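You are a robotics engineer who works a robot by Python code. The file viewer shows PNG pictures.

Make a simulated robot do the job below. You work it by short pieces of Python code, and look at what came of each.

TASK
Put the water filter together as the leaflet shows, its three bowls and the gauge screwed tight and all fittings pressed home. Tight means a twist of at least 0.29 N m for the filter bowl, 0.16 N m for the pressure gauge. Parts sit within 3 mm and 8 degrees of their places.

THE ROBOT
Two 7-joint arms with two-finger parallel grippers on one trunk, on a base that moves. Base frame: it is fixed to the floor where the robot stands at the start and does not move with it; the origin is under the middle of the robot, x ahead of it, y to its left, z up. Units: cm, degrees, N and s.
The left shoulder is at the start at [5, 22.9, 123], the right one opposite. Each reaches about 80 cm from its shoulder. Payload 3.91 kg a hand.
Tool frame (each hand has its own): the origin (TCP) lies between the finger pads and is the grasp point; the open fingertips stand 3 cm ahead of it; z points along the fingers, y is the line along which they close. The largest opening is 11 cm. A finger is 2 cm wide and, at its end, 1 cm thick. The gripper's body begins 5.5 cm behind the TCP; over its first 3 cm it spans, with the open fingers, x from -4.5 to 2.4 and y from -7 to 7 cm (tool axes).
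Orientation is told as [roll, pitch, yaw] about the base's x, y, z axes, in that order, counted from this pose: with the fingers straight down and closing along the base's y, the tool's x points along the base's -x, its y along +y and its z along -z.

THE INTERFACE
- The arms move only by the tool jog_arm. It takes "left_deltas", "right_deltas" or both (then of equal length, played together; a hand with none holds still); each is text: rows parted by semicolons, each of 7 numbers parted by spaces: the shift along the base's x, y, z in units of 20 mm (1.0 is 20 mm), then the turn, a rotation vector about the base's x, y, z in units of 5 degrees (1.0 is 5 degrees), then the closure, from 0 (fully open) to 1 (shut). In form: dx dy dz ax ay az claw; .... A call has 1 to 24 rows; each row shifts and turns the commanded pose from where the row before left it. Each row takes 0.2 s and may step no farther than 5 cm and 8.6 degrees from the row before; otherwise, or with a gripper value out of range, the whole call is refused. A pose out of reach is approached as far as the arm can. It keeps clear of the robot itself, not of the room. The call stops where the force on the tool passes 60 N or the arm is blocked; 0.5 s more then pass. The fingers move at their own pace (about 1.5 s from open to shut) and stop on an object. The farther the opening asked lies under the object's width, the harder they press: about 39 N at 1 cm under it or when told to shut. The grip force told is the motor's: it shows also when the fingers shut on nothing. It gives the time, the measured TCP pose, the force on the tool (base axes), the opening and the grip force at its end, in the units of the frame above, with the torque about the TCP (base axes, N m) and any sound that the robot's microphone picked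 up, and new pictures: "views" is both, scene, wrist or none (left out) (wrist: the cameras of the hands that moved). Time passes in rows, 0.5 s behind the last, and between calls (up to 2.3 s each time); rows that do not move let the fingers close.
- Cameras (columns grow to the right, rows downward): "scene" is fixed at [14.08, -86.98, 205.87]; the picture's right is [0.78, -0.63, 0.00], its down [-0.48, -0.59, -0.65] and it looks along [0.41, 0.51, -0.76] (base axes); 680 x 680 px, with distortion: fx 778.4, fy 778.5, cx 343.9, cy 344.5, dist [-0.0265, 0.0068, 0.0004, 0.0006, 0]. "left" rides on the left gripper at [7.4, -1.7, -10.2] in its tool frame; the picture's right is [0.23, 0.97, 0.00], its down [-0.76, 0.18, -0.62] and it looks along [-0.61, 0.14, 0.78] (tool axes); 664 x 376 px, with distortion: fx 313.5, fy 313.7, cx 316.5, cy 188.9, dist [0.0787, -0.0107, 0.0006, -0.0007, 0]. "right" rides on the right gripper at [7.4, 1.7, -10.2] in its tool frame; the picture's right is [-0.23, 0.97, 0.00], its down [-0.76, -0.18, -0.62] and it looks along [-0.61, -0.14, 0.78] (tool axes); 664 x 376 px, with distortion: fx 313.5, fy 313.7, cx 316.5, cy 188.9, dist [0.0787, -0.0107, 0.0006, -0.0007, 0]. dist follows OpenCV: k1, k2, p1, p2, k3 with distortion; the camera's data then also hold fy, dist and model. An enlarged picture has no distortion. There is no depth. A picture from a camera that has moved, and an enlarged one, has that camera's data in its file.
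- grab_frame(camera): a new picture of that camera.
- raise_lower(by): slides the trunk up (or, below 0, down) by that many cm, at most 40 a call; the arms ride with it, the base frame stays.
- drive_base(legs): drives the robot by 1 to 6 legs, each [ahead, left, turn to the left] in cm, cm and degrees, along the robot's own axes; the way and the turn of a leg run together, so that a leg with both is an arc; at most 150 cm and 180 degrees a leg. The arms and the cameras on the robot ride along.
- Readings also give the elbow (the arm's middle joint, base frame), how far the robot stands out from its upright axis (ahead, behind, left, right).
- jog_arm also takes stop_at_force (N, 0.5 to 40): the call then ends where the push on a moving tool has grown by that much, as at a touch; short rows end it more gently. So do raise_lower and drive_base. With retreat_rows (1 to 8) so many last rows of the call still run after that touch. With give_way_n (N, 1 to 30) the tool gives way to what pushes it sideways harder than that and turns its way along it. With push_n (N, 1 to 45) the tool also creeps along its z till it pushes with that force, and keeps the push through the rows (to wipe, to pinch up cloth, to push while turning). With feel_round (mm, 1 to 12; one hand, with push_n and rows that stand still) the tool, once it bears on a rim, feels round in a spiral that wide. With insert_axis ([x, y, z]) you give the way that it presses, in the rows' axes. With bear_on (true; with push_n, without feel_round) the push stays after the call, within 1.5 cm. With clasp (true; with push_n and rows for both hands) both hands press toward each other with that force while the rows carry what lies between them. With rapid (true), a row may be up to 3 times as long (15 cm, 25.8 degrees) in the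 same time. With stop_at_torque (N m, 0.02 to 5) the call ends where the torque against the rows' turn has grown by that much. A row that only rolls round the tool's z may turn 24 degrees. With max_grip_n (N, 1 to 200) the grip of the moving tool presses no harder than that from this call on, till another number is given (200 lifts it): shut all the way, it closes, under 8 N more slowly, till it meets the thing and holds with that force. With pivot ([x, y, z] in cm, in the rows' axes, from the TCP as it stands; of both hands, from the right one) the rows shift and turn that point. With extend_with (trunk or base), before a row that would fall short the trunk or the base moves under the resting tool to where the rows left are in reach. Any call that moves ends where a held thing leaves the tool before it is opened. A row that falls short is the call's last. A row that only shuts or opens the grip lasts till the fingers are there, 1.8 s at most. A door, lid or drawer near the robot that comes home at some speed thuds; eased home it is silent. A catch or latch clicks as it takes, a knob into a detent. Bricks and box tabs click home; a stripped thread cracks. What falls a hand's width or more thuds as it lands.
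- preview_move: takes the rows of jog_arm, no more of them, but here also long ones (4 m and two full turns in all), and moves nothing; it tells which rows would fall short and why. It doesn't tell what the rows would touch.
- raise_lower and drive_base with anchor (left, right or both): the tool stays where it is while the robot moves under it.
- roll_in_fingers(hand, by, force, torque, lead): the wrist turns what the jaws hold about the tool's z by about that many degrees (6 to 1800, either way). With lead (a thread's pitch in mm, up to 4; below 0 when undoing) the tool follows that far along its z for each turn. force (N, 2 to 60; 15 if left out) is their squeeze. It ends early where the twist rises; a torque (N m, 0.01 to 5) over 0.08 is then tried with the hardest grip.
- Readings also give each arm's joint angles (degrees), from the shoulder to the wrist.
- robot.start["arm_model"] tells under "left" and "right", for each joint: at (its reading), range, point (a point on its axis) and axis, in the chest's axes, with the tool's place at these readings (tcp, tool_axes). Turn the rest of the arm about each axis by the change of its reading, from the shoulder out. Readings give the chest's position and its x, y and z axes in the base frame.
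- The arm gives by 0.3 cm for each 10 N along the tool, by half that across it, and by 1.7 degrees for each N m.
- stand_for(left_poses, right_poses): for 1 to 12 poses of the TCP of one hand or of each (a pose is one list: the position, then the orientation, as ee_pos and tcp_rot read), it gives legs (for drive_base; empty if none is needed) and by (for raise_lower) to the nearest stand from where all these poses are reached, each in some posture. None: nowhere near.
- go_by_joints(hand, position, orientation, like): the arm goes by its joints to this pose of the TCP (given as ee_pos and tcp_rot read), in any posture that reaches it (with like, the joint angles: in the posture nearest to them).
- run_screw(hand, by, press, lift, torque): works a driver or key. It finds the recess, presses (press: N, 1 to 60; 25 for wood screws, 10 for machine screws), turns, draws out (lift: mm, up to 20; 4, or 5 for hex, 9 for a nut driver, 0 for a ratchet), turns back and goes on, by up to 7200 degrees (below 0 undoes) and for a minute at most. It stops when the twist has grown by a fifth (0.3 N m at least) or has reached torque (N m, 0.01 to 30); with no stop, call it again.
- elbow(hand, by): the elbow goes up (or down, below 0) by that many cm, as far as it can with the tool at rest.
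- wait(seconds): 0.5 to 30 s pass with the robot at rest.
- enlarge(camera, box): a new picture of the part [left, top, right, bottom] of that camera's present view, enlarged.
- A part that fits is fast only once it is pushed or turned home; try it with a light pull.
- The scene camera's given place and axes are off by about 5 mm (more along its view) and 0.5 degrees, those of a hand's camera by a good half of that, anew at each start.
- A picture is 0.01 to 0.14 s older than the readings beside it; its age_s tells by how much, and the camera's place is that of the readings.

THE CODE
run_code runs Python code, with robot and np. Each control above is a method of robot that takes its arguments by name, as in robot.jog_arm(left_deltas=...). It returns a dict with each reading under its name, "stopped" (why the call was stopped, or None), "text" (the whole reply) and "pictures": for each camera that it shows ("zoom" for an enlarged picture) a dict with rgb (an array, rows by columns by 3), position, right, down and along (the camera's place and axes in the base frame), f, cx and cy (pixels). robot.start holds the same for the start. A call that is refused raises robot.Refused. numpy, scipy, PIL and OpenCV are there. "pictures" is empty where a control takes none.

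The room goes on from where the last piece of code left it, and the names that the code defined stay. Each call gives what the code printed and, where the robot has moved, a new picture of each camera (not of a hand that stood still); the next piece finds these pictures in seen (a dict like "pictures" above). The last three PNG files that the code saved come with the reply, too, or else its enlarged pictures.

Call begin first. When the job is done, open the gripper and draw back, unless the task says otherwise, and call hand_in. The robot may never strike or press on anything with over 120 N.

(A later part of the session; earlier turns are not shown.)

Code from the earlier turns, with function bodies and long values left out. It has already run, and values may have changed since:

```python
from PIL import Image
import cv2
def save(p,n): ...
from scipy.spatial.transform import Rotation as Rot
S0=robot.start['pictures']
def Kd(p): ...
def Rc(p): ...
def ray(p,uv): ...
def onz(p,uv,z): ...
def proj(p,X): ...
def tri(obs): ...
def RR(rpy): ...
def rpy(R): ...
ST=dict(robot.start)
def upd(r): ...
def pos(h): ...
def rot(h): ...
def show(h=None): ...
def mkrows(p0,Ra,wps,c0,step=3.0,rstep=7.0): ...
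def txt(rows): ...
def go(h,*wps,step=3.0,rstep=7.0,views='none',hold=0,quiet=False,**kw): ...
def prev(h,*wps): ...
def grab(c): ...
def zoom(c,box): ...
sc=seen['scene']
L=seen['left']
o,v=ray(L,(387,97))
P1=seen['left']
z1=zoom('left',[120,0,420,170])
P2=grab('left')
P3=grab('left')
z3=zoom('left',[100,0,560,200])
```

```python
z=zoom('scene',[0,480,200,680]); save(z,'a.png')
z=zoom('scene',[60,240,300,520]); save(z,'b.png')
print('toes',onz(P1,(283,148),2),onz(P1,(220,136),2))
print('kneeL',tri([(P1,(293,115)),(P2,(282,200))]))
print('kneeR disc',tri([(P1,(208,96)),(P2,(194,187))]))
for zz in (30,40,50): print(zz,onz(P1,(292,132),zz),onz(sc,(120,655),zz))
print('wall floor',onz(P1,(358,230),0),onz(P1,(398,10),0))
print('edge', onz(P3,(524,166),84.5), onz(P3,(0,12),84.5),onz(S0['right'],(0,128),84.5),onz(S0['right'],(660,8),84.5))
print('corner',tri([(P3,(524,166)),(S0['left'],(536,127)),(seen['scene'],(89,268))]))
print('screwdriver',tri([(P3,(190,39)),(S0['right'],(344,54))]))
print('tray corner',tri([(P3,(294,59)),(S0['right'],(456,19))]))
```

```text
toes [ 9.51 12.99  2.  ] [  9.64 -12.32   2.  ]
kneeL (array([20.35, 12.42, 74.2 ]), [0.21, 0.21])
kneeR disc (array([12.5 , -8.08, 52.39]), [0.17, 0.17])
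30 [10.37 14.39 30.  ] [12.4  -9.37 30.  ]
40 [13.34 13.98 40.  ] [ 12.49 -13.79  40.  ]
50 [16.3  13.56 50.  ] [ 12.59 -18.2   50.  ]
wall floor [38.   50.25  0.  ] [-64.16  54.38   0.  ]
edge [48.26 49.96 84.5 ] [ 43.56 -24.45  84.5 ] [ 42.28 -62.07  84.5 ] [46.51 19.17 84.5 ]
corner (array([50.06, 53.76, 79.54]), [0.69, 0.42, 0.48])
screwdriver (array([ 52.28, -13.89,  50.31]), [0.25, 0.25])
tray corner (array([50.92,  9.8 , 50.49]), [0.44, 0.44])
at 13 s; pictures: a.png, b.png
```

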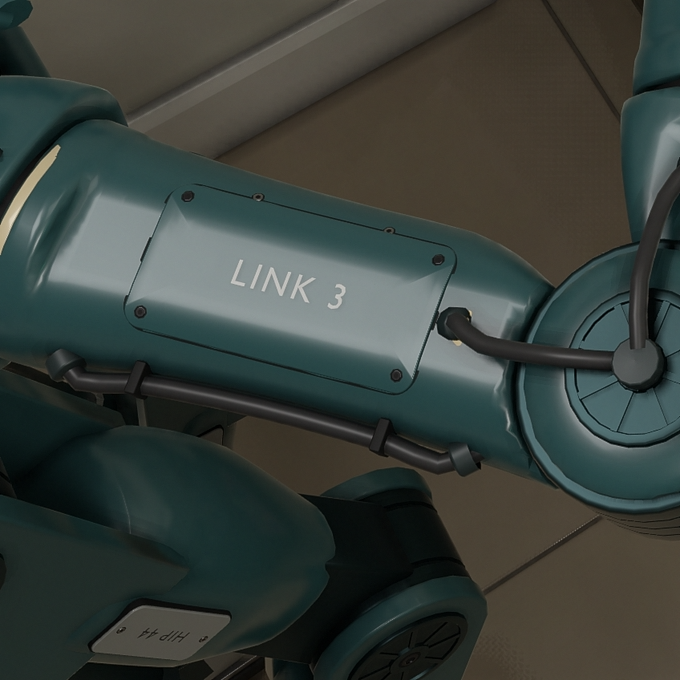

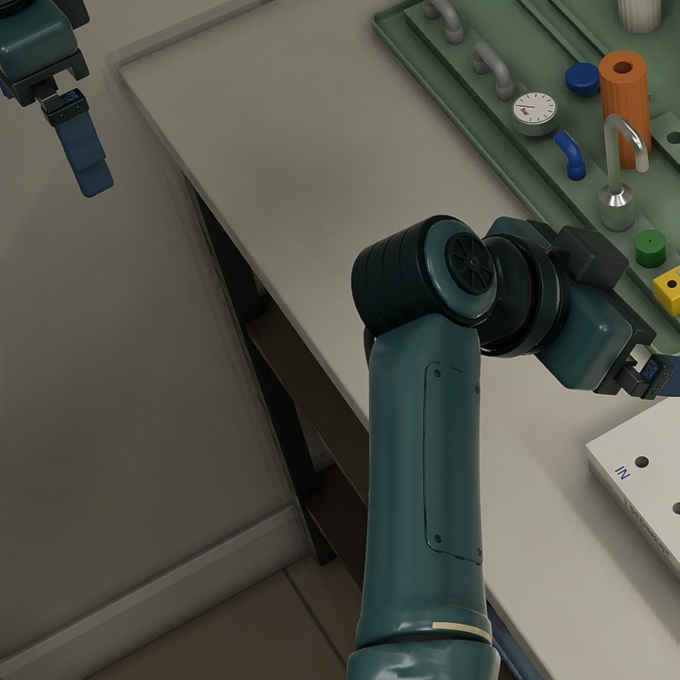

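```python
for zz in (70,80,90): print(zz,'hipL',onz(P2,(341,35),zz),'hipR',onz(P2,(112,5),zz),'belly',onz(P2,(255,55),zz))
for P in ([80,0,100],[85,0,100],[90,0,100],[95,0,100],[98,0,100],[40,100,100],[40,-130,100],[92,10,99],[98.5,12,86],[100,-40,110]):
    for h in ('left','right'):
        r=robot.stand_for(**{h+'_poses':[list(P)+[0,0,0]]}); print(P,h,r['text'].replace('\n',' '))
```

```text
70 hipL [-29.95  21.32  70.  ] hipR [-19.92 -30.53  70.  ] belly [-16.42   1.14  70.  ]
80 hipL [-17.88  19.44  80.  ] hipR [ -9.54 -23.66  80.  ] belly [-6.63  2.66 80.  ]
90 hipL [-5.8  17.56 90.  ] hipR [  0.84 -16.79  90.  ] belly [ 3.16  4.19 90.  ]
[80, 0, 100] left legs: [[15.0, -15.0, 0.0], [0.0, 0.0, -30.0]] by: 0.0
[80, 0, 100] right legs: [[15.0, 15.0, 0.0], [0.0, 0.0, 30.0]] by: 0.0
[85, 0, 100] left legs: [[15.0, 0.0, 0.0], [0.0, 0.0, -60.0]] by: 0.0
[85, 0, 100] right legs: [[15.0, 0.0, 0.0], [0.0, 0.0, 60.0]] by: 0.0
[90, 0, 100] left legs: [[15.0, -7.5, 0.0], [0.0, 0.0, -60.0]] by: 0.0
[90, 0, 100] right legs: [[15.0, 7.5, 0.0], [0.0, 0.0, 60.0]] by: 0.0
[95, 0, 100] left legs: [[15.0, -7.5, 0.0], [0.0, 0.0, -60.0]] by: 0.0
[95, 0, 100] right legs: [[15.0, 7.5, 0.0], [0.0, 0.0, 60.0]] by: 0.0
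[98, 0, 100] left legs: None by: None
[98, 0, 100] right legs: None by: None
[40, 100, 100] left legs: None by: None
[40, 100, 100] right legs: None by: None
[40, -130, 100] left legs: [[7.5, -112.5, 0.0]] by: 0.0
[40, -130, 100] right legs: [[7.5, -67.5, 0.0]] by: 0.0
[92, 10, 99] left legs: [[15.0, 0.0, 0.0], [0.0, 0.0, -60.0]] by: 0.0
[92, 10, 99] right legs: [[15.0, 15.0, 0.0], [0.0, 0.0, 60.0]] by: 0.0
[98.5, 12, 86] left legs: None by: None
[98.5, 12, 86] right legs: None by: None
[100, -40, 110] left legs: None by: None
[100, -40, 110] right legs: None by: None
at 13 s; pictures: scene
```

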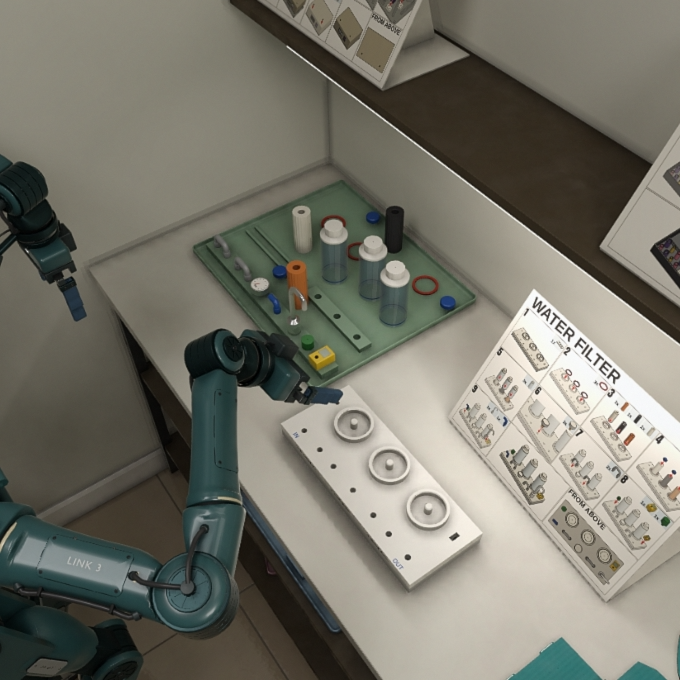

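```python
r=go('right',([37,-20,115],[0,0,0])); show('right')
r=go('left',([40,14,120],[0,0,0])); show('left')
def base(): 
    c=np.array(ST['chest position']); ax=np.array(ST['chest axes']); return c,np.degrees(np.arctan2(ax[0][1],ax[0][0]))
def drive(dx,dy,dth=0,**kw):
    c,th=base(); t=np.radians(th); t0=ST['t']
    a=dx*np.cos(t)+dy*np.sin(t); l=-dx*np.sin(t)+dy*np.cos(t)
    r=upd(robot.drive_base(legs=[[float(a),float(l),float(dth)]],**kw))
    print('drive dt',round(ST['t']-t0,2),r['stopped'],base(),ST['robot x, y, heading'],ST['stands out'])
    return r
r=drive(0,0,-65); print(r['text'])
```

```text
>> right joints allow a turn about the tool's z of: [290.0, -60.0]
right p [ 36.98 -20.11 114.83] r [-0.1  0.2  0. ] F [ 0.2 -0.3 -0.3] M [ 0.04 -0.02 -0.03] w 11.0 g 0.0 q [  99.   53.  -77.  120.  -75.  104. -111.] el [ 25. -46. 126.]
  >> left joints allow a turn about the tool's z of: [60.0, -310.0]
left p [ 40.05  14.14 119.99] r [-0.3  0.3  0.1] F [-0.3 -0.5  0.5] M [ 0.04  0.04 -0.01] w 10.99 g 0.0 q [ 141.   33. -122.  106.  -50.   80. -122.] el [ 23.  38. 143.]
drive dt 3.3 None (array([ -0.06,  -0.08, 122.52]), np.float64(-64.32924183621674)) [0.01, 0.02, -64.0] [44.8, 29.5, 45.4, 52.8]
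t: 18.6
left_ee_pos: [30.05, -30.03, 119.81]
left_tcp_rot: [-0.1, 0.0, -64.3]
left_ft_force: [-0.5, -0.1, 0.1]
left_moment: [0.0, 0.0, 0.01]
left_width: 10.99
left_gripper_force: 0.1
left_joint angles: [140.6, 33.1, -122.4, 106.5, -50.5, 80.3, -122.2]
left_elbow: [44.68, -3.96, 142.48]
right_ee_pos: [-2.09, -42.03, 114.76]
right_tcp_rot: [0.0, 0.1, -64.4]
right_ft_force: [-0.3, 0.2, 0.1]
right_moment: [-0.01, 0.02, -0.03]
right_width: 11.0
right_gripper_force: 0.0
right_joint angles: [98.5, 52.9, -77.2, 119.7, -75.4, 104.3, -110.8]
right_elbow: [-31.07, -42.64, 126.13]
trunk travel left (down, up): [-44.6, 5.7]
robot x, y, heading: [0.01, 0.02, -64.0]
stands out: [44.8, 29.5, 45.4, 52.8]
chest position: [-0.06, -0.08, 122.52]
chest axes: [[0.4332, -0.9013, 0.0], [0.9013, 0.4332, -0.0002], [0.0002, 0.0001, 1.0]]
at 19 s; pictures: scene, right, left
```

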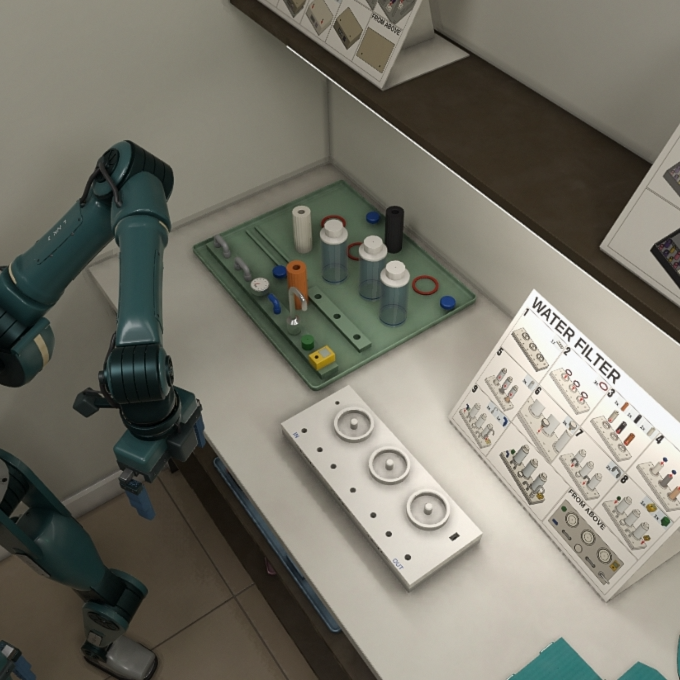

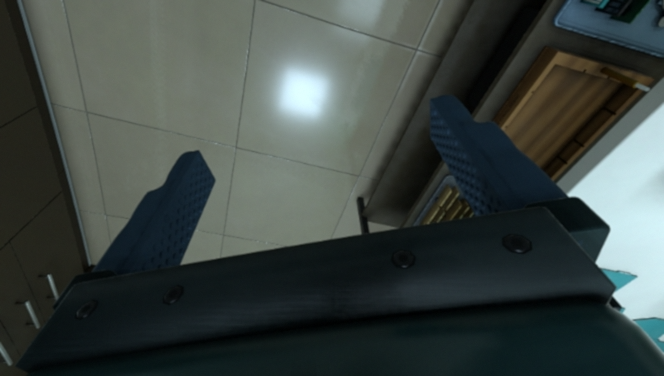

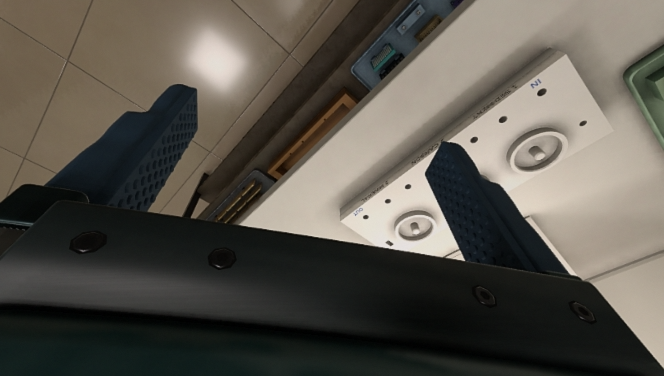

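```python
for d in (3,3,3,3,3):
    r=drive(d,0,0)
    if r['stopped']: break
```

```text
drive dt 1.3 None (array([  2.85,   0.08, 122.51]), np.float64(-64.32924183621674)) [2.9, 0.03, -64.2] [44.8, 29.5, 45.5, 52.7]
drive dt 1.2 None (array([  6.08,   0.04, 122.61]), np.float64(-64.32924183621674)) [6.09, 0.11, -64.2] [44.8, 29.5, 45.4, 52.8]
drive dt 1.2 None (array([  8.94,  -0.01, 122.49]), np.float64(-64.32924183621674)) [8.96, -0.37, -64.7] [44.8, 29.5, 45.4, 52.7]
drive dt 1.2 None (array([ 11.88,  -0.08, 122.54]), np.float64(-64.33688757000284)) [12.03, 0.21, -64.2] [44.8, 29.5, 45.4, 52.8]
drive dt 1.3 None (array([ 14.97,   0.06, 122.57]), np.float64(-64.34205193133592)) [15.31, 0.07, -64.3] [44.8, 29.5, 45.5, 52.7]
at 25 s; pictures: scene, right, left
```

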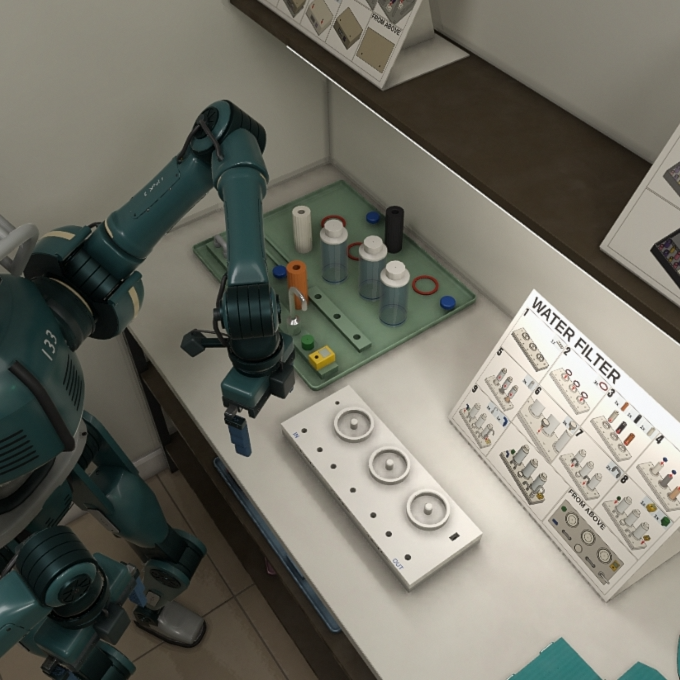

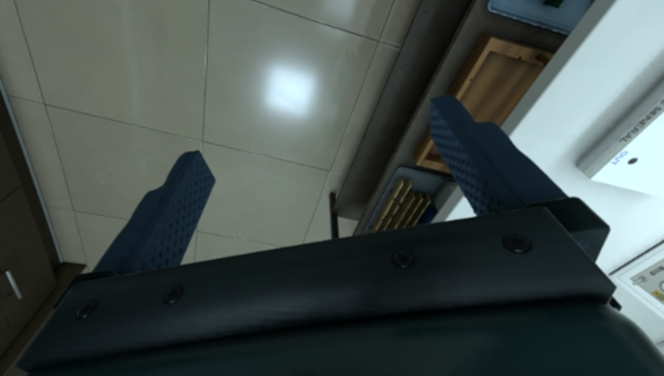

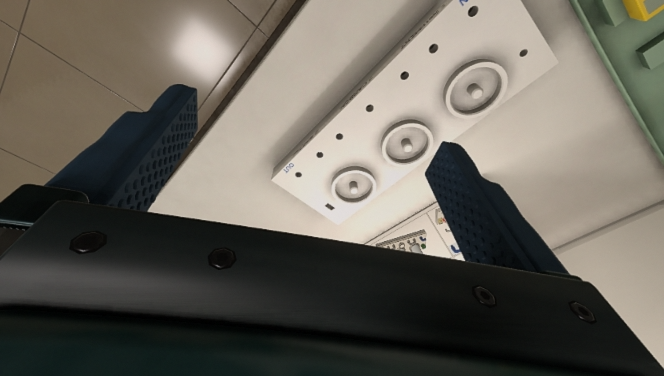

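```python
r=go('left',([43,-25,118],[0,0,20]),([42,-22,118],[0,0,100])); show('left'); G1=grab('left')
save(zoom('left',[130,0,530,230]),'a.png')
```

```text
>> left joints allow a turn about the tool's z of: [240.0, -140.0]
left p [ 41.8  -21.88 118.16] r [  0.    0.3 100.1] F [0.6 0.1 0.1] M [-0.02 -0.02  0.03] w 10.99 g 0.1 q [ 148.   41. -122.  126.  -50.   76.   53.] el [ 61.   1. 143.]
at 31 s; pictures: scene, left, a.png
```

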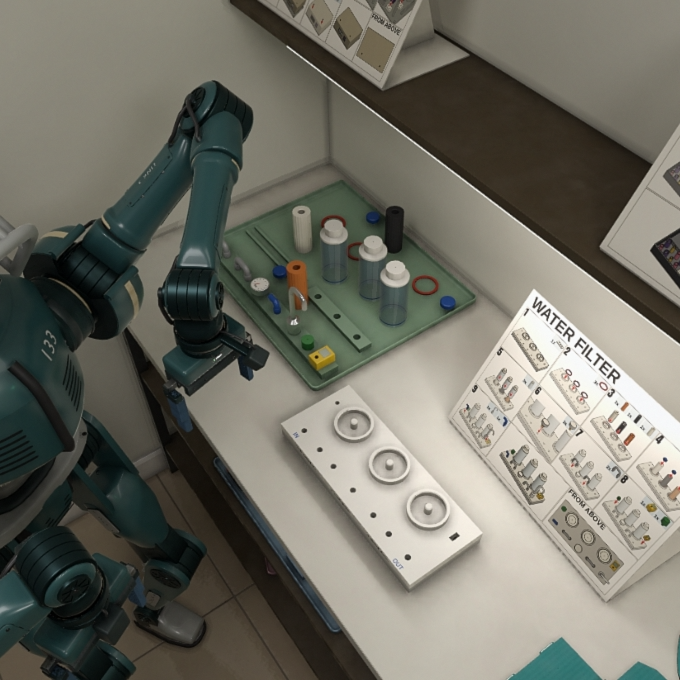

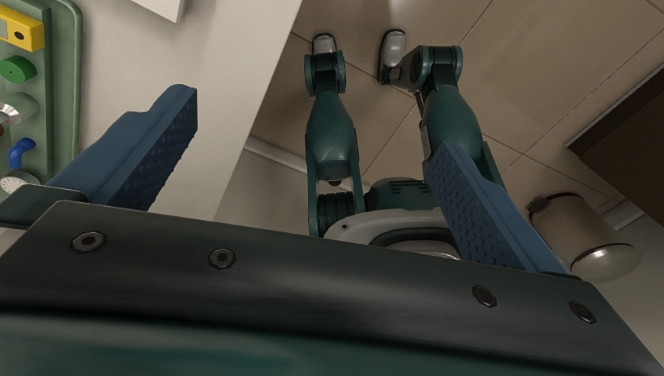

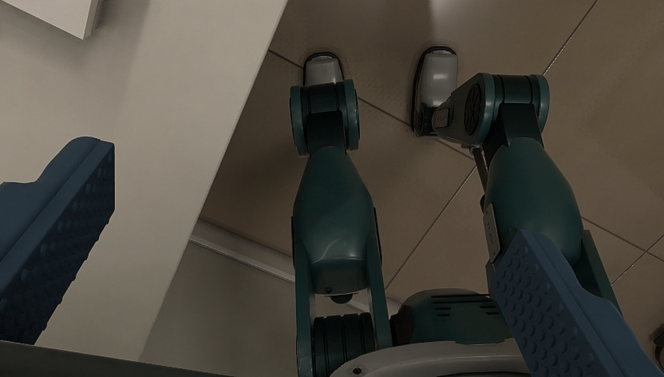

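```python
for n,uv,zs in [('edge',(303,0),[85]),('edge',(215,220),[85]),('knee',(305,57),[40,48]),('thigh',(305,135),[65,75]),('hip',(309,232),[80,88])]:
    for zz in zs: print(n,onz(G1,uv,zz))
```

```text
edge [ 43.86 -22.61  85.  ]
edge [45.98 17.19 85.  ]
knee [37.74 -4.68 40.  ]
knee [38.38 -6.85 48.  ]
thigh [33.55  3.98 65.  ]
thigh [35.32 -1.18 75.  ]
hip [26.47 18.11 80.  ]
hip [29.49 10.37 88.  ]
at 31 s; pictures: none, as the robot has not moved
```

```python
r=drive(0,0,-8)
for d in (2,2,2):
    r=drive(d,0,0)
    if r['stopped']: break
show('left'); print(r['text'])
```

```text
drive dt 1.1 None (array([ 15.01,   0.03, 122.57]), np.float64(-72.31339272345492)) [14.66, -0.21, -72.2] [41.5, 29.5, 48.8, 52.8]
drive dt 1.1 None (array([ 16.88,   0.03, 122.37]), np.float64(-72.29527505981568)) [16.76, -0.24, -72.2] [41.6, 29.5, 48.9, 52.7]
drive dt 2.4 stopped in leg 1: the robot was blocked (the scanner: something stands in the base's way); the commanded pose is now the measured one (array([ 18.04,  -0.03, 122.43]), np.float64(-72.30247550377031)) [18.32, -0.07, -72.2] [41.6, 29.5, 48.8, 52.8]
left p [ 41.71 -25.4  118.08] r [ 0.1  0.2 92.1] F [-0.4  0.3  0.1] M [ 0.01  0.02 -0.03] w 10.99 g 0.0 q [ 148.   41. -122.  126.  -50.   76.   53.] el [ 64.  -6. 143.]
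t: 35.2
left_ee_pos: [41.71, -25.4, 118.08]
left_tcp_rot: [0.1, 0.2, 92.1]
left_ft_force: [-0.4, 0.3, 0.1]
left_moment: [0.01, 0.02, -0.03]
left_width: 10.99
left_gripper_force: 0.0
left_joint angles: [147.7, 40.6, -121.9, 126.4, -50.1, 76.5, 52.8]
left_elbow: [63.96, -5.6, 143.0]
right_ee_pos: [10.18, -41.37, 114.86]
right_tcp_rot: [0.0, 0.1, -72.4]
right_ft_force: [0.3, 0.7, -0.8]
right_moment: [0.0, 0.0, -0.01]
right_width: 11.0
right_gripper_force: 0.1
right_joint angles: [98.5, 52.9, -77.2, 119.7, -75.4, 104.3, -110.8]
right_elbow: [-18.53, -37.75, 125.9]
trunk travel left (down, up): [-44.5, 5.8]
robot x, y, heading: [18.32, -0.07, -72.2]
stands out: [41.6, 29.5, 48.8, 52.8]
chest position: [18.04, -0.03, 122.43]
chest axes: [[0.304, -0.9527, 0.0], [0.9527, 0.304, 0.0], [0.0, 0.0, 1.0]]
stops so far: 1
stopped in leg 1: the robot was blocked (the scanner: something stands in the base's way); the commanded pose is now the measured one
at 35 s; pictures: scene, right, left
```

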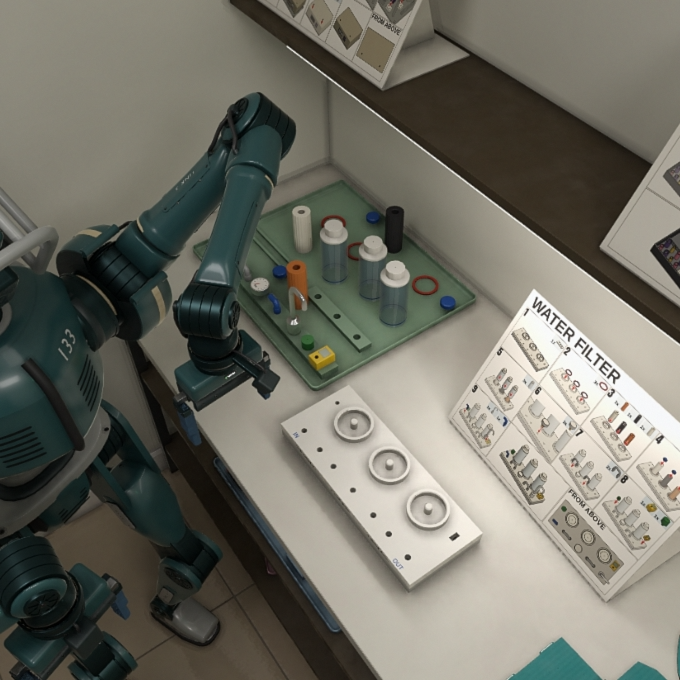

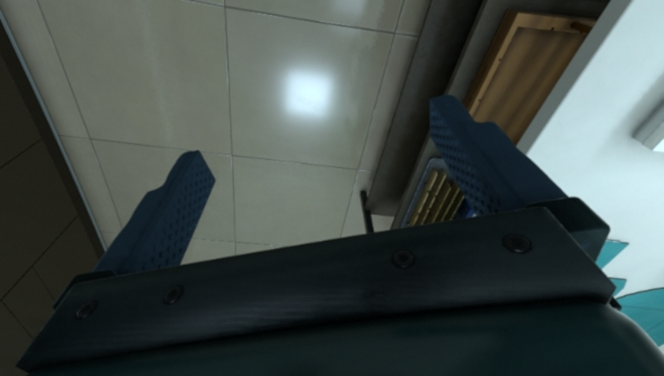

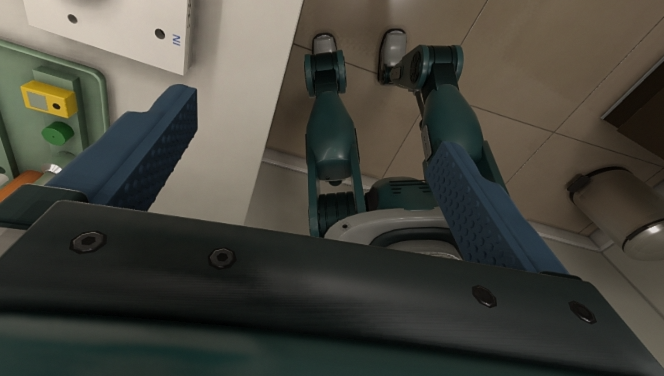

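```python
r=drive(-0.5,0,0)
def snap(h='left'):
    p=grab(h); p['tcp']=pos(h).copy(); p['R']=rot(h).copy(); p['hand']=h; return p
def goyaw(h,P,yaw,roll=0,pitch=0,claw=None,**kw):
    # goes to P with the given yaw, never the short way round through the wrist's end stop
    y0=curyaw(h); n=int(np.ceil(abs(yaw-y0)/80+1e-9)); p0=pos(h); n=max(n,1)
    wps=[(p0+(np.array(P,float)-p0)*(i+1)/n, RR([roll*(i+1)/n,pitch*(i+1)/n,y0+(yaw-y0)*(i+1)/n]),claw) for i in range(n)]
    return go(h,*wps,**kw)
def curyaw(h):
    R=rot(h); y=np.degrees(np.arctan2(-R[0,1],R[1,1]))
    c,th=base(); q7=ST[h+'_joint angles'][6]
    est=(th+115+q7) if h=='left' else (th-110-q7)
    return y+360*np.round((est-y)/360)
print(curyaw('left'))
CAL=[]
for P,yaw in [([60,-25,108],90),([61,-25,100],90),([61,-35,101],45),([61,-28,100],0),([60,-36,104],-45),([61,-28,100],-90)]:
    r=goyaw('left',P,yaw,quiet=True,hold=1); show('left'); CAL.append(snap())
    if r['stopped']: break
def mont(ims,n,cols=2,scale=1.0):
    ims=[i['rgb'] if isinstance(i,dict) else i for i in ims]
    h=max(i.shape[0] for i in ims); w=max(i.shape[1] for i in ims); rows=(len(ims)+cols-1)//cols
    M=np.zeros((rows*h,cols*w,3),np.uint8)
    for k,i in enumerate(ims): M[(k//cols)*h:(k//cols)*h+i.shape[0],(k%cols)*w:(k%cols)*w+i.shape[1]]=i
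    if scale!=1: M=cv2.resize(M,None,fx=scale,fy=scale,interpolation=cv2.INTER_AREA)
    Image.fromarray(M).save(n)
mont(CAL,'a.png')
```

```text
drive dt 0.8 None (array([ 17.55,  -0.14, 122.59]), np.float64(-72.30247550377031)) [17.69, 0.06, -72.4] [41.6, 29.5, 48.8, 52.7]
92.09965093450404
left p [ 59.95 -24.84 107.98] r [-0.2  0.1 89.9] F [-0.1  0.6 -1.4] M [ 0.03  0.01 -0.01] w 10.99 g 0.1 q [ 130.   74. -125.  121.  -80.   88.   26.] el [ 72.   3. 128.]
left p [ 61.01 -25.17 100.  ] r [ 0.1 -0.2 89.9] F [-0.3  0.6  0.6] M [-0.01  0.   -0.01] w 10.99 g 0.0 q [ 116.   74. -127.  119.  -90.   77.   25.] el [ 72.   2. 126.]
left p [ 60.96 -34.88 101.09] r [ 0.1 -0.2 45.3] F [-0.4  0.3  0.8] M [-0.02  0.    0.  ] w 10.99 g 0.0 q [ 109.   56. -120.  100.  -82.   75.  -23.] el [ 70.  -7. 127.]
left p [ 61.22 -28.15 100.  ] r [-0.1  0.3 -0.1] F [ 0.1  0.2 -0.6] M [-0.03  0.03  0.01] w 10.99 g 0.1 q [ 110.   69. -121.  114.  -88.   76.  -65.] el [ 72.  -1. 126.]
left p [ 59.92 -35.99 103.95] r [  0.1   0.1 -45.2] F [0.2 0.  0.1] M [0. 0. 0.] w 10.99 g 0.1 q [ 108.   55. -114.   99.  -81.   79. -112.] el [ 70.  -8. 128.]
left p [ 60.81 -27.95 100.  ] r [ -0.1  -0.4 -89.8] F [-0.4 -0.8  0.3] M [-0.06  0.    0.01] w 10.99 g 0.0 q [ 108.   70. -118.  115.  -90.   77. -154.] el [ 72.  -0. 126.]
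at 47 s; pictures: scene, right, left, a.png
```

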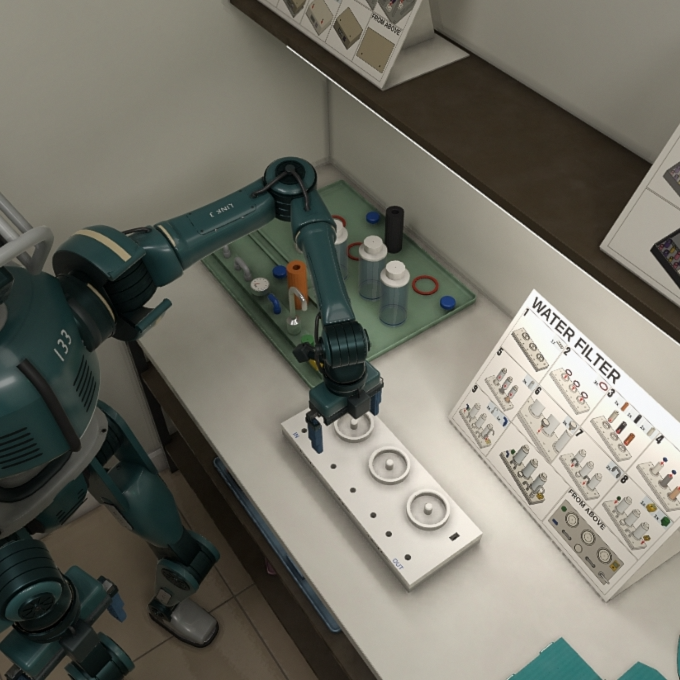

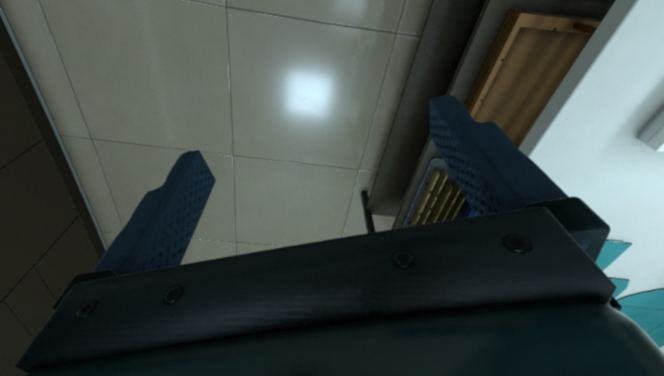

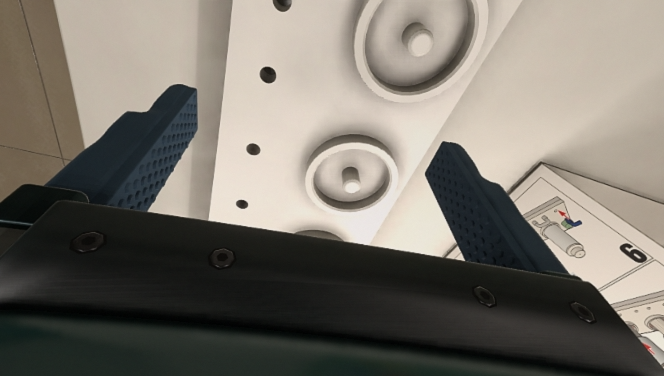

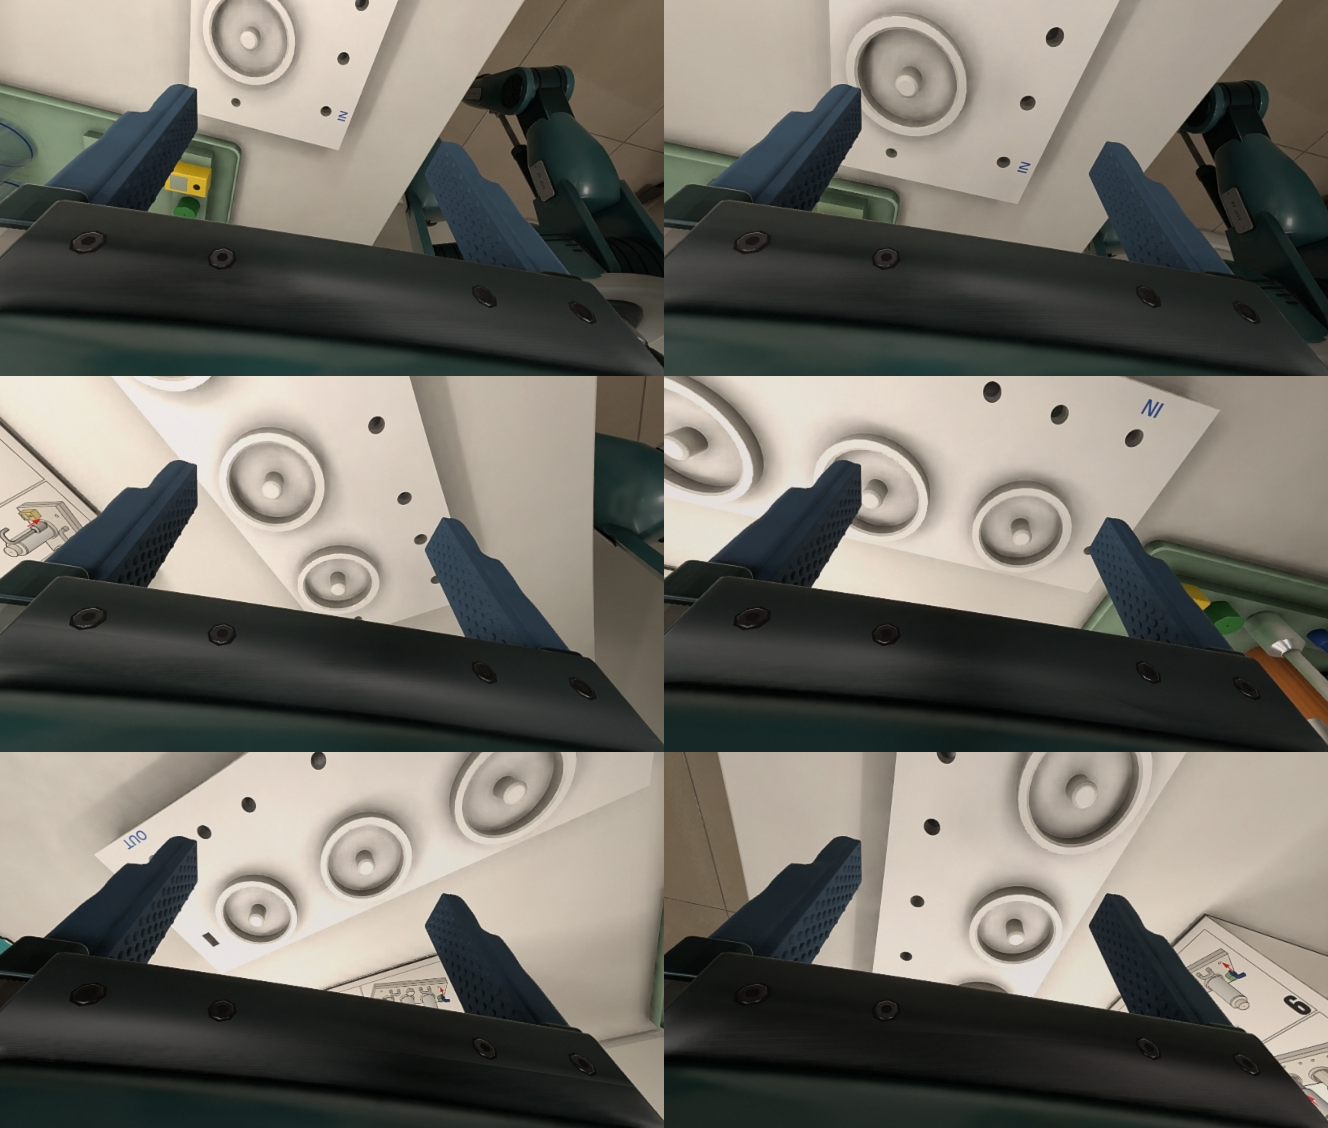

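```python
n0=len(CAL)
for P,yaw in [([60,-42,100],-90),([57,-43,102],0),([55,-33,106],0),([57,-24,98],0),([61,-44,101],90),([60,-42,102],140),([59,-42,104],180),([58,-27,100],180),([66,-22,100],180),([60,-30,110],200)]:
    r=goyaw('left',P,yaw,quiet=True,hold=2); show('left'); CAL.append(snap())
    if r['stopped']: break
mont(CAL[n0:],'a.png',cols=3,scale=0.7)
```

```text
left p [ 59.97 -42.08 100.06] r [  0.1   0.4 -90.2] F [0.5 0.1 0. ] M [-0.01 -0.02  0.01] w 10.99 g 0.0 q [ 101.   43. -115.   82.  -79.   75. -162.] el [ 67. -14. 127.]
left p [ 57.2  -43.04 101.94] r [ 0.1 -0.2  0.2] F [-0.4  0.3  0.4] M [ 0.01 -0.01 -0.01] w 10.99 g 0.1 q [ 106.   40. -118.   84.  -76.   74.  -68.] el [ 66. -15. 129.]
left p [ 54.86 -33.   106.06] r [ 0.  -0.2  0.1] F [ 0.4 -0.4 -0.4] M [ 0.01 -0.02 -0.03] w 10.99 g 0.1 q [ 116.   55. -119.  111.  -79.   78.  -56.] el [ 70.  -7. 131.]
left p [ 57.06 -23.78  98.08] r [-0.4  0.1  0. ] F [-0.4 -0.9  0.2] M [-0.01  0.   -0.01] w 10.99 g 0.2 q [ 111.   73. -126.  126.  -95.   73.  -55.] el [ 72.   1. 126.]
left p [ 61.   -44.06 100.99] r [-0.1  0.1 89.7] F [0.5 0.2 0.2] M [-0.01 -0.04  0.03] w 10.99 g 0.1 q [ 103.   40. -118.   76.  -75.   74.   14.] el [ 66. -16. 127.]
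left p [ 59.95 -41.98 101.93] r [  0.2   0.  140.2] F [-0.9 -0.1  0.2] M [ 0.02  0.02 -0.01] w 10.99 g 0.1 q [ 107.   43. -121.   84.  -74.   73.   67.] el [ 67. -14. 129.]
left p [ 59.04 -42.12 103.99] r [   0.4    0.  -179.7] F [-0.2 -0.1 -0.7] M [0.   0.02 0.04] w 10.99 g 0.0 q [ 112.   42. -124.   85.  -72.   73.  108.] el [ 66. -14. 131.]
left p [ 57.96 -26.99  99.93] r [  0.2   0.2 179.7] F [-0.3 -0.2 -0.6] M [-0.04  0.05  0.  ] w 10.99 g 0.0 q [ 113.   68. -125.  120.  -90.   74.  121.] el [ 71.  -1. 127.]
left p [ 65.95 -21.93 100.03] r [  -0.6   -0.3 -179.8] F [-0.8  0.   0.5] M [-0.01 -0.02  0.04] w 10.99 g 0.0 q [ 114.   84. -123.  117.  -92.   82.  104.] el [ 71.   7. 124.]
left p [ 60.08 -29.8  109.93] r [   0.3    0.  -160.1] F [-0.1  0.3  0. ] M [ 0.01 -0.04 -0.01] w 10.99 g 0.0 q [ 118.   66. -113.  111.  -79.   89.  135.] el [ 71.  -2. 129.]
at 66 s; pictures: scene, left, a.png
```

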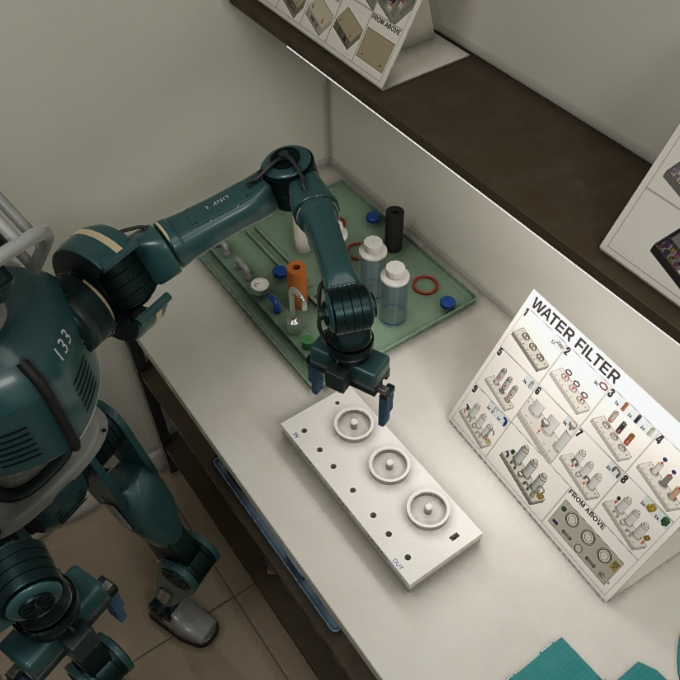

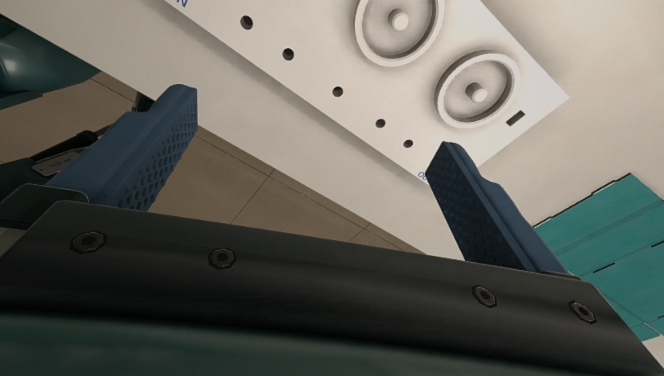

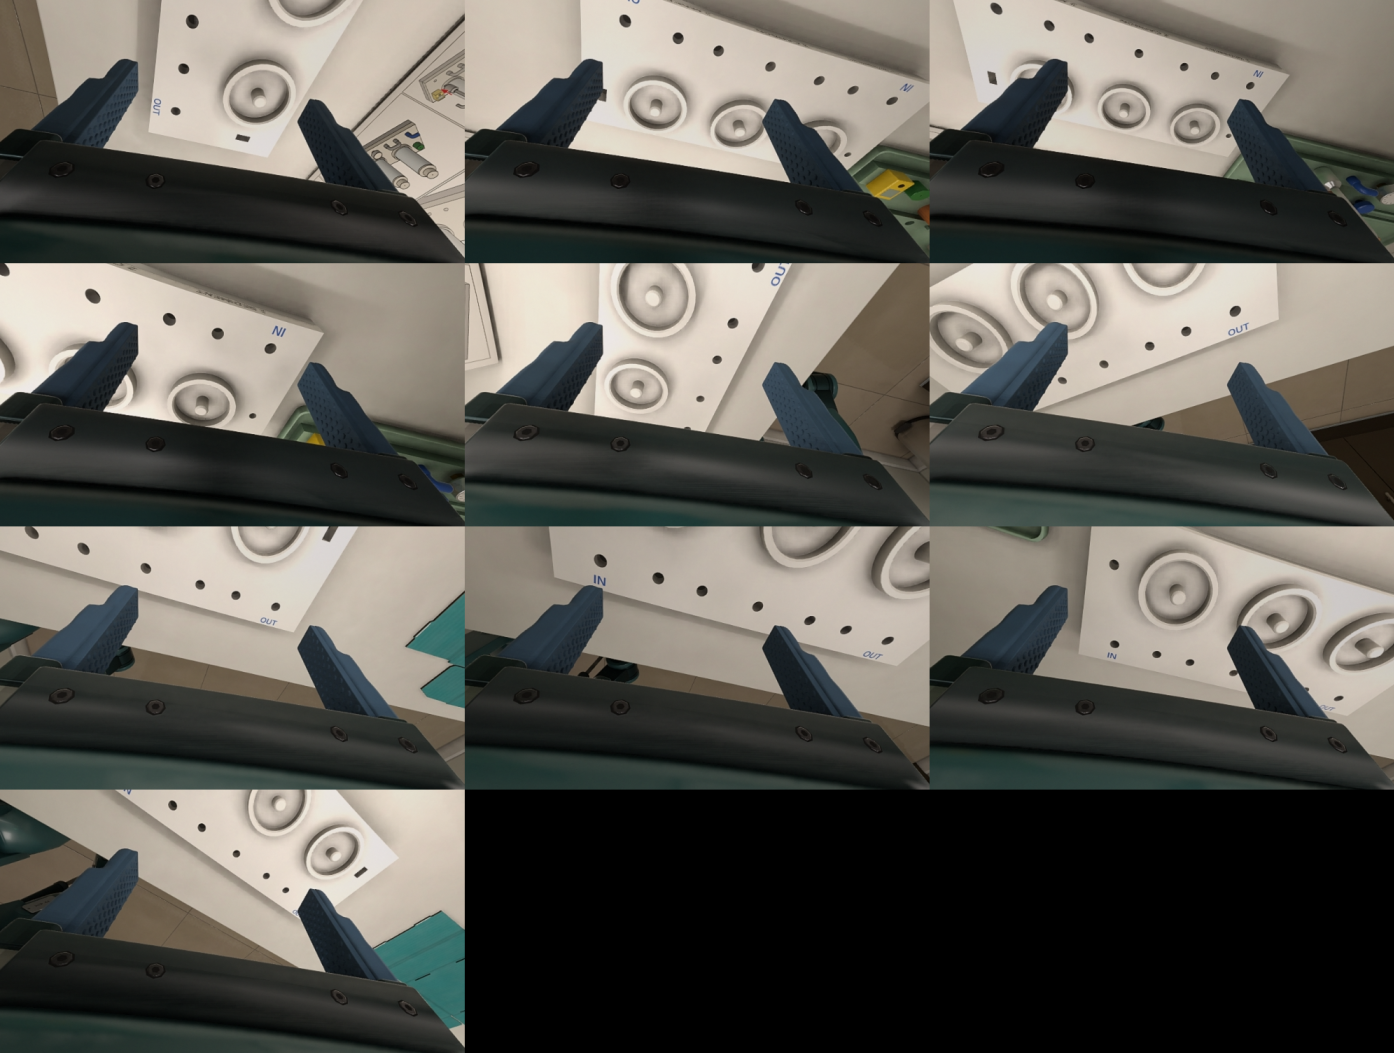

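```python
from scipy.optimize import least_squares
from scipy import ndimage as ndi
HUV=[(304,430.5),(319.5,449.5),(333.3,466),(352.7,490),(373,515),(388.6,533.7),(407.6,557),(337,402.5),(454,536.5)]
H0=onz(S0['scene'],HUV,88.3); print(H0)
def darkblobs(p,amin=12,amax=700):
    g=cv2.cvtColor(p['rgb'],cv2.COLOR_RGB2GRAY).astype(np.float32)
    bg=cv2.morphologyEx(g,cv2.MORPH_CLOSE,cv2.getStructuringElement(cv2.MORPH_ELLIPSE,(35,35)))
    m=(g<0.72*bg)&(bg>90)
    lab,n=ndi.label(m); out=[]
    for i,s in enumerate(ndi.find_objects(lab)):
        mm=ndi.binary_fill_holes(lab[s]==i+1); a=mm.sum()
        if a<amin or a>amax or s[0].start==0 or s[1].start==0 or s[1].stop==g.shape[1]: continue
        ys,xs=np.nonzero(mm); pts=np.c_[xs+s[1].start,ys+s[0].start].astype(float)
        C=np.cov(pts.T); ev=np.linalg.eigvalsh(C); 
        if ev[0]<=0: continue
        fill=a/(4*np.pi*np.sqrt(ev.prod()))
        if fill<0.93 or ev[1]/ev[0]>7: continue
        out.append((pts.mean(0),a,pts))
    return out
OBS=[]
for k,p in enumerate(CAL):
    bl=darkblobs(p)
    for j,X in enumerate(H0):
        uv=proj(p,X); dist=np.linalg.norm(X-p['position'])
        if not(0<uv[0]<664 and 0<uv[1]<376): continue
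        if (X-p['position'])@p['along']<0.55*dist: continue
        ds=[np.linalg.norm(b[0]-uv) for b in bl]
        if ds and min(ds)<313*1.5/dist:
            b=bl[int(np.argmin(ds))]
            Q=onz(p,b[2],88.3); 
            # centroid in the plane (area weighted)
            o,v=ray(p,b[2]); w=(v@p['along'])**3/np.abs(v[:,2])**3
            c=(Q*w[:,None]).sum(0)/w.sum(); area=w.sum()*((p['position'][2]-88.3)/313.6)**2
            OBS.append((k,j,proj(p,c),2*np.sqrt(area/np.pi)))
print(len(OBS)); 
for j in range(9): print(j,np.round([o[3] for o in OBS if o[1]==j],2))
```

```text
[[ 58.51 -20.04  88.3 ]
 [ 58.22 -25.03  88.3 ]
 [ 58.02 -29.26  88.3 ]
 [ 57.66 -35.09  88.3 ]
 [ 57.3  -40.91  88.3 ]
 [ 57.1  -45.14  88.3 ]
 [ 56.8  -50.17  88.3 ]
 [ 67.1  -18.87  88.3 ]
 [ 65.15 -52.26  88.3 ]]
61
0 [1.11 1.12 1.19 1.14]
1 [1.14 1.14 1.17 1.16 1.14 1.17]
2 [1.18 1.19 1.16 1.12 1.17 1.14 1.16 1.11 1.15]
3 [1.14 1.14 1.23 1.11 1.13 1.15 1.15 1.12]
4 [1.17 1.14 1.18 1.17 1.13 1.15 1.14 1.19 1.12]
5 [1.16 1.14 1.18 1.2  1.15 1.15 1.13 1.2  0.64 1.11]
6 [1.15 1.18 1.23 1.17 1.14 1.24 1.22]
7 [0.93 0.93 0.78 0.93 0.96]
8 [1.43 1.44 1.52]
at 66 s; pictures: none, as the robot has not moved
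```

```python
CORR={'left':np.zeros(6),'right':np.zeros(6),'scene':np.zeros(6)}
def fixp(p,cam,x=None,nz=None):
    x=CORR[cam] if x is None else x
    Rm=Rc(p); q=dict(p); o=np.array(p['position'],float)
    if 'Rbase' in p: Rb=p['Rbase']
    else: Rb=Rm
    W=Rb@Rot.from_rotvec(x[3:],degrees=True).as_matrix()@Rb.T
    o=o+Rb@x[:3]; Rn=W@Rm
    if nz is not None:
        Wn=Rot.from_rotvec(nz[3:],degrees=True).as_matrix(); o=p['tcp']+Wn@(o-p['tcp'])+nz[:3]; Rn=Wn@Rn
    q['position']=o; q['right'],q['down'],q['along']=Rn.T
    return q
def BA(OBS,H0,views,cam='left',fixH=False):
    nv=len(views); nh=len(H0)
    def res(x):
        c=x[:6]; H=H0 if fixH else np.c_[x[6:6+2*nh].reshape(nh,2),np.full(nh,x[6+2*nh])]; N=x[7+2*nh:].reshape(nv,6); out=[]
        for k in range(nv):
            ob=[o for o in OBS if o[0]==k]
            if not ob: continue
            q=fixp(views[k],cam,c,N[k]); out.append(((proj(q,H[[o[1] for o in ob]])-np.array([o[2] for o in ob]))/0.4).ravel())
        out+= [(N[:,:3]/0.04).ravel(),(N[:,3:]/0.12).ravel(),c[:3]/0.4,c[3:]/0.4]
        return np.concatenate(out)
    x0=np.r_[np.zeros(6),H0[:,:2].ravel(),H0[0,2],np.zeros(6*nv)]
    s=least_squares(res,x0,loss='soft_l1',f_scale=2)
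    x=s.x; cov=np.linalg.pinv(s.jac.T@s.jac); sd=np.sqrt(np.diag(cov))
    rr=res(x)[:2*len(OBS)]*0.4
    print('corr',x[:6],'sd',sd[:6],'z',x[6+2*nh],sd[6+2*nh],'rms px',rr.std(),'max',abs(rr).max(),'noise',x[7+2*nh:].reshape(nv,6).std(0))
    return x[:6],np.c_[x[6:6+2*nh].reshape(nh,2),np.full(nh,x[6+2*nh])],x[7+2*nh:].reshape(nv,6)
def assoc(views,H,cam,tol=0.6):
    O=[]
    for k,p0 in enumerate(views):
        p=fixp(p0,cam); bl=darkblobs(p)
        for j,X in enumerate(H):
            uv=proj(p,X); dist=np.linalg.norm(X-p['position'])
            if not(0<uv[0]<664 and 0<uv[1]<376) or (X-p['position'])@p['along']<0.55*dist: continue
            ds=[np.linalg.norm(b[0]-uv) for b in bl]
            if ds and min(ds)<313*tol/dist:
                b=bl[int(np.argmin(ds))]; Q=onz(p,b[2],X[2]); o,v=ray(p,b[2]); w=(v@p['along'])**3/np.abs(v[:,2])**3
                c=(Q*w[:,None]).sum(0)/w.sum(); d=2*np.sqrt(w.sum()*((p['position'][2]-X[2])/313.6)**2/np.pi)
                if abs(d/([1.15]*7+[0.93,1.45])[j]-1)<0.1: O.append((k,j,proj(p,c),d))
    return O
c,H,N=BA([o for o in OBS if o[3]>0.85],H0,CAL); CORR['left']=c
OBS=assoc(CAL,H,'left'); print(len(OBS))
c,H,N=BA(OBS,H,CAL); CORR['left']=c; print(H)
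for j in range(9): print(j,np.round([o[3] for o in OBS if o[1]==j],2))
print(np.linalg.norm(np.diff(H[:7],axis=0),axis=1))
```

```text
corr [-0.31  0.15  0.4  -0.13  0.18  0.29] sd [0.04 0.28 0.35 0.14 0.1  0.1 ] z 89.51500440840762 0.4417069467294012 rms px 0.09006014575853022 max 0.2935234764943857 noise [0.02 0.04 0.01 0.07 0.04 0.02]
76
corr [-0.27  0.15  0.39 -0.15  0.07  0.25] sd [0.04 0.27 0.34 0.12 0.09 0.09] z 89.54147013126972 0.43924250903238565 rms px 0.10246174584202075 max 0.3760051252299661 noise [0.03 0.04 0.02 0.05 0.04 0.02]
[[ 58.13 -19.26  89.54]
 [ 57.81 -24.24  89.54]
 [ 57.55 -28.44  89.54]
 [ 57.18 -34.22  89.54]
 [ 56.81 -40.01  89.54]
 [ 56.54 -44.2   89.54]
 [ 56.22 -49.19  89.54]
 [ 66.6  -18.21  89.54]
 [ 64.5  -51.31  89.54]]
0 [1.06 1.05 1.12 1.18 1.1  1.08 1.11 1.07]
1 [1.09 1.07 1.09 1.11 1.14 1.08 1.09 1.08 1.07 1.11]
2 [1.1  1.08 1.11 1.08 1.12 1.07 1.09 1.07 1.15 1.09 1.04 1.09]
3 [1.11 1.06 1.09 1.08 1.14 1.04 1.06 1.1  1.08 1.08 1.07]
4 [1.1  1.07 1.1  1.1  1.11 1.06 1.08 1.08 1.12 1.07]
5 [1.09 1.07 1.11 1.13 1.09 1.09 1.07 1.13 1.06]
6 [1.08 1.11 1.16 1.1  1.08 1.17 1.16]
7 [0.89 0.87 0.9  0.89 0.86 0.89]
8 [1.35 1.35 1.43]
[5.  4.2 5.8 5.8 4.2 5. ]
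at 66 s; pictures: none, as the robot has not moved
```

```python
n0=len(CAL)
def Rt(yaw,tilt=0,az=0):
    # hand with the given yaw, its fingers leaning by tilt toward the azimuth az
    ax=np.array([np.sin(np.radians(az)),-np.cos(np.radians(az)),0])
    return Rot.from_rotvec(ax*tilt,degrees=True).as_matrix()@RR([0,0,yaw])
def aim(X,R,d): return np.array(X)-R[:,2]*d
for X,R,d in [([60,-30,89],Rt(180,30,0),14),([60,-38,89],Rt(180,30,-90),15),([60,-33,89],Rt(180,25,90),15),([60,-33,89],Rt(180,20,180),15),([60,-33,89],Rt(100,30,-90),15),([60,-33,89],Rt(20,25,-90),15),([60,-33,89],Rt(0,25,180),15),([60,-33,89],Rt(0,20,0),16)]:
    P=aim(X,R,d); t=prev('left',(P,R))
    if 'every row' not in t: print('skip',t); continue
    r=go('left',(P,R),quiet=True,hold=2); show('left'); CAL.append(snap())
    if r['stopped']: break
OBS=assoc(CAL,H,'left',0.9); print(len(OBS))
c,H,N=BA(OBS,H,CAL); CORR['left']=c; print(H)
```

```text
left p [ 52.96 -29.96 101.04] r [  0.2  30.2 179.8] F [-0.8 -0.5  0.5] M [-0.03 -0.01  0.02] w 10.99 g 0.1 q [ 110.   41. -123.  123. -103.   92.  153.] el [ 66. -15. 130.]
left p [ 60.12 -30.81 102.1 ] r [  29.7   -0.2 -179.9] F [-0.3 -0.1 -1. ] M [0.   0.01 0.01] w 10.99 g 0.1 q [ 111.   82. -122.  127. -110.   54.  124.] el [ 72.   6. 124.]
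left p [ 59.98 -39.2  102.61] r [-25.2   0.  179.7] F [ 0.  -0.1  0.4] M [0.01 0.   0.03] w 10.99 g 0.0 q [ 102.   33. -120.   67.  -66.   98.  100.] el [ 64. -19. 128.]
left p [ 65.09 -32.95 103.12] r [   0.2  -19.9 -179.8] F [ 0.4  0.  -0.7] M [ 0.01  0.02 -0.04] w 10.99 g 0.0 q [ 104.   65. -114.   88.  -64.   79.   90.] el [ 71.  -3. 126.]
left p [ 60.19 -25.66 102.07] r [  5.1  29.3 101.2] F [ 0.7 -0.1 -0.1] M [ 0.01 -0.02 -0.02] w 10.99 g 0.0 q [ 106.   94. -116.  136. -112.   57.   39.] el [ 70.  12. 122.]
left p [ 59.8  -26.45 102.36] r [-23.4   8.3  18.3] F [-0.5 -0.8  0.6] M [-0.01  0.03  0.  ] w 10.99 g 0.1 q [ 102.   89. -109.  132. -106.   62.  -41.] el [ 71.   9. 123.]
left p [ 66.51 -33.03 102.69] r [-0.1 25.2  0.4] F [0.3 1.  0.5] M [-0.03  0.    0.01] w 10.99 g 0.0 q [  97.   66. -106.   82.  -60.   83.  -95.] el [ 71.  -3. 124.]
left p [ 54.42 -33.13 104.09] r [ -0.1 -20.2   0.4] F [ 0.5 -0.2 -0.2] M [ 0.   -0.01  0.01] w 10.99 g 0.1 q [ 110.   47. -115.  115.  -96.   90.  -41.] el [ 68. -12. 130.]
118
corr [-0.26  0.2   0.3  -0.19  0.03  0.32] sd [0.03 0.05 0.05 0.09 0.07 0.08] z 89.65894187038171 0.046511160678530436 rms px 0.10893959549615365 max 0.43252786543325783 noise [0.03 0.04 0.02 0.05 0.07 0.03]
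[[ 58.13 -19.25  89.66]
 [ 57.81 -24.24  89.66]
 [ 57.54 -28.43  89.66]
 [ 57.17 -34.21  89.66]
 [ 56.79 -40.    89.66]
 [ 56.52 -44.19  89.66]
 [ 56.2  -49.18  89.66]
 [ 66.6  -18.21  89.66]
 [ 64.49 -51.32  89.66]]
at 83 s; pictures: scene, left
```

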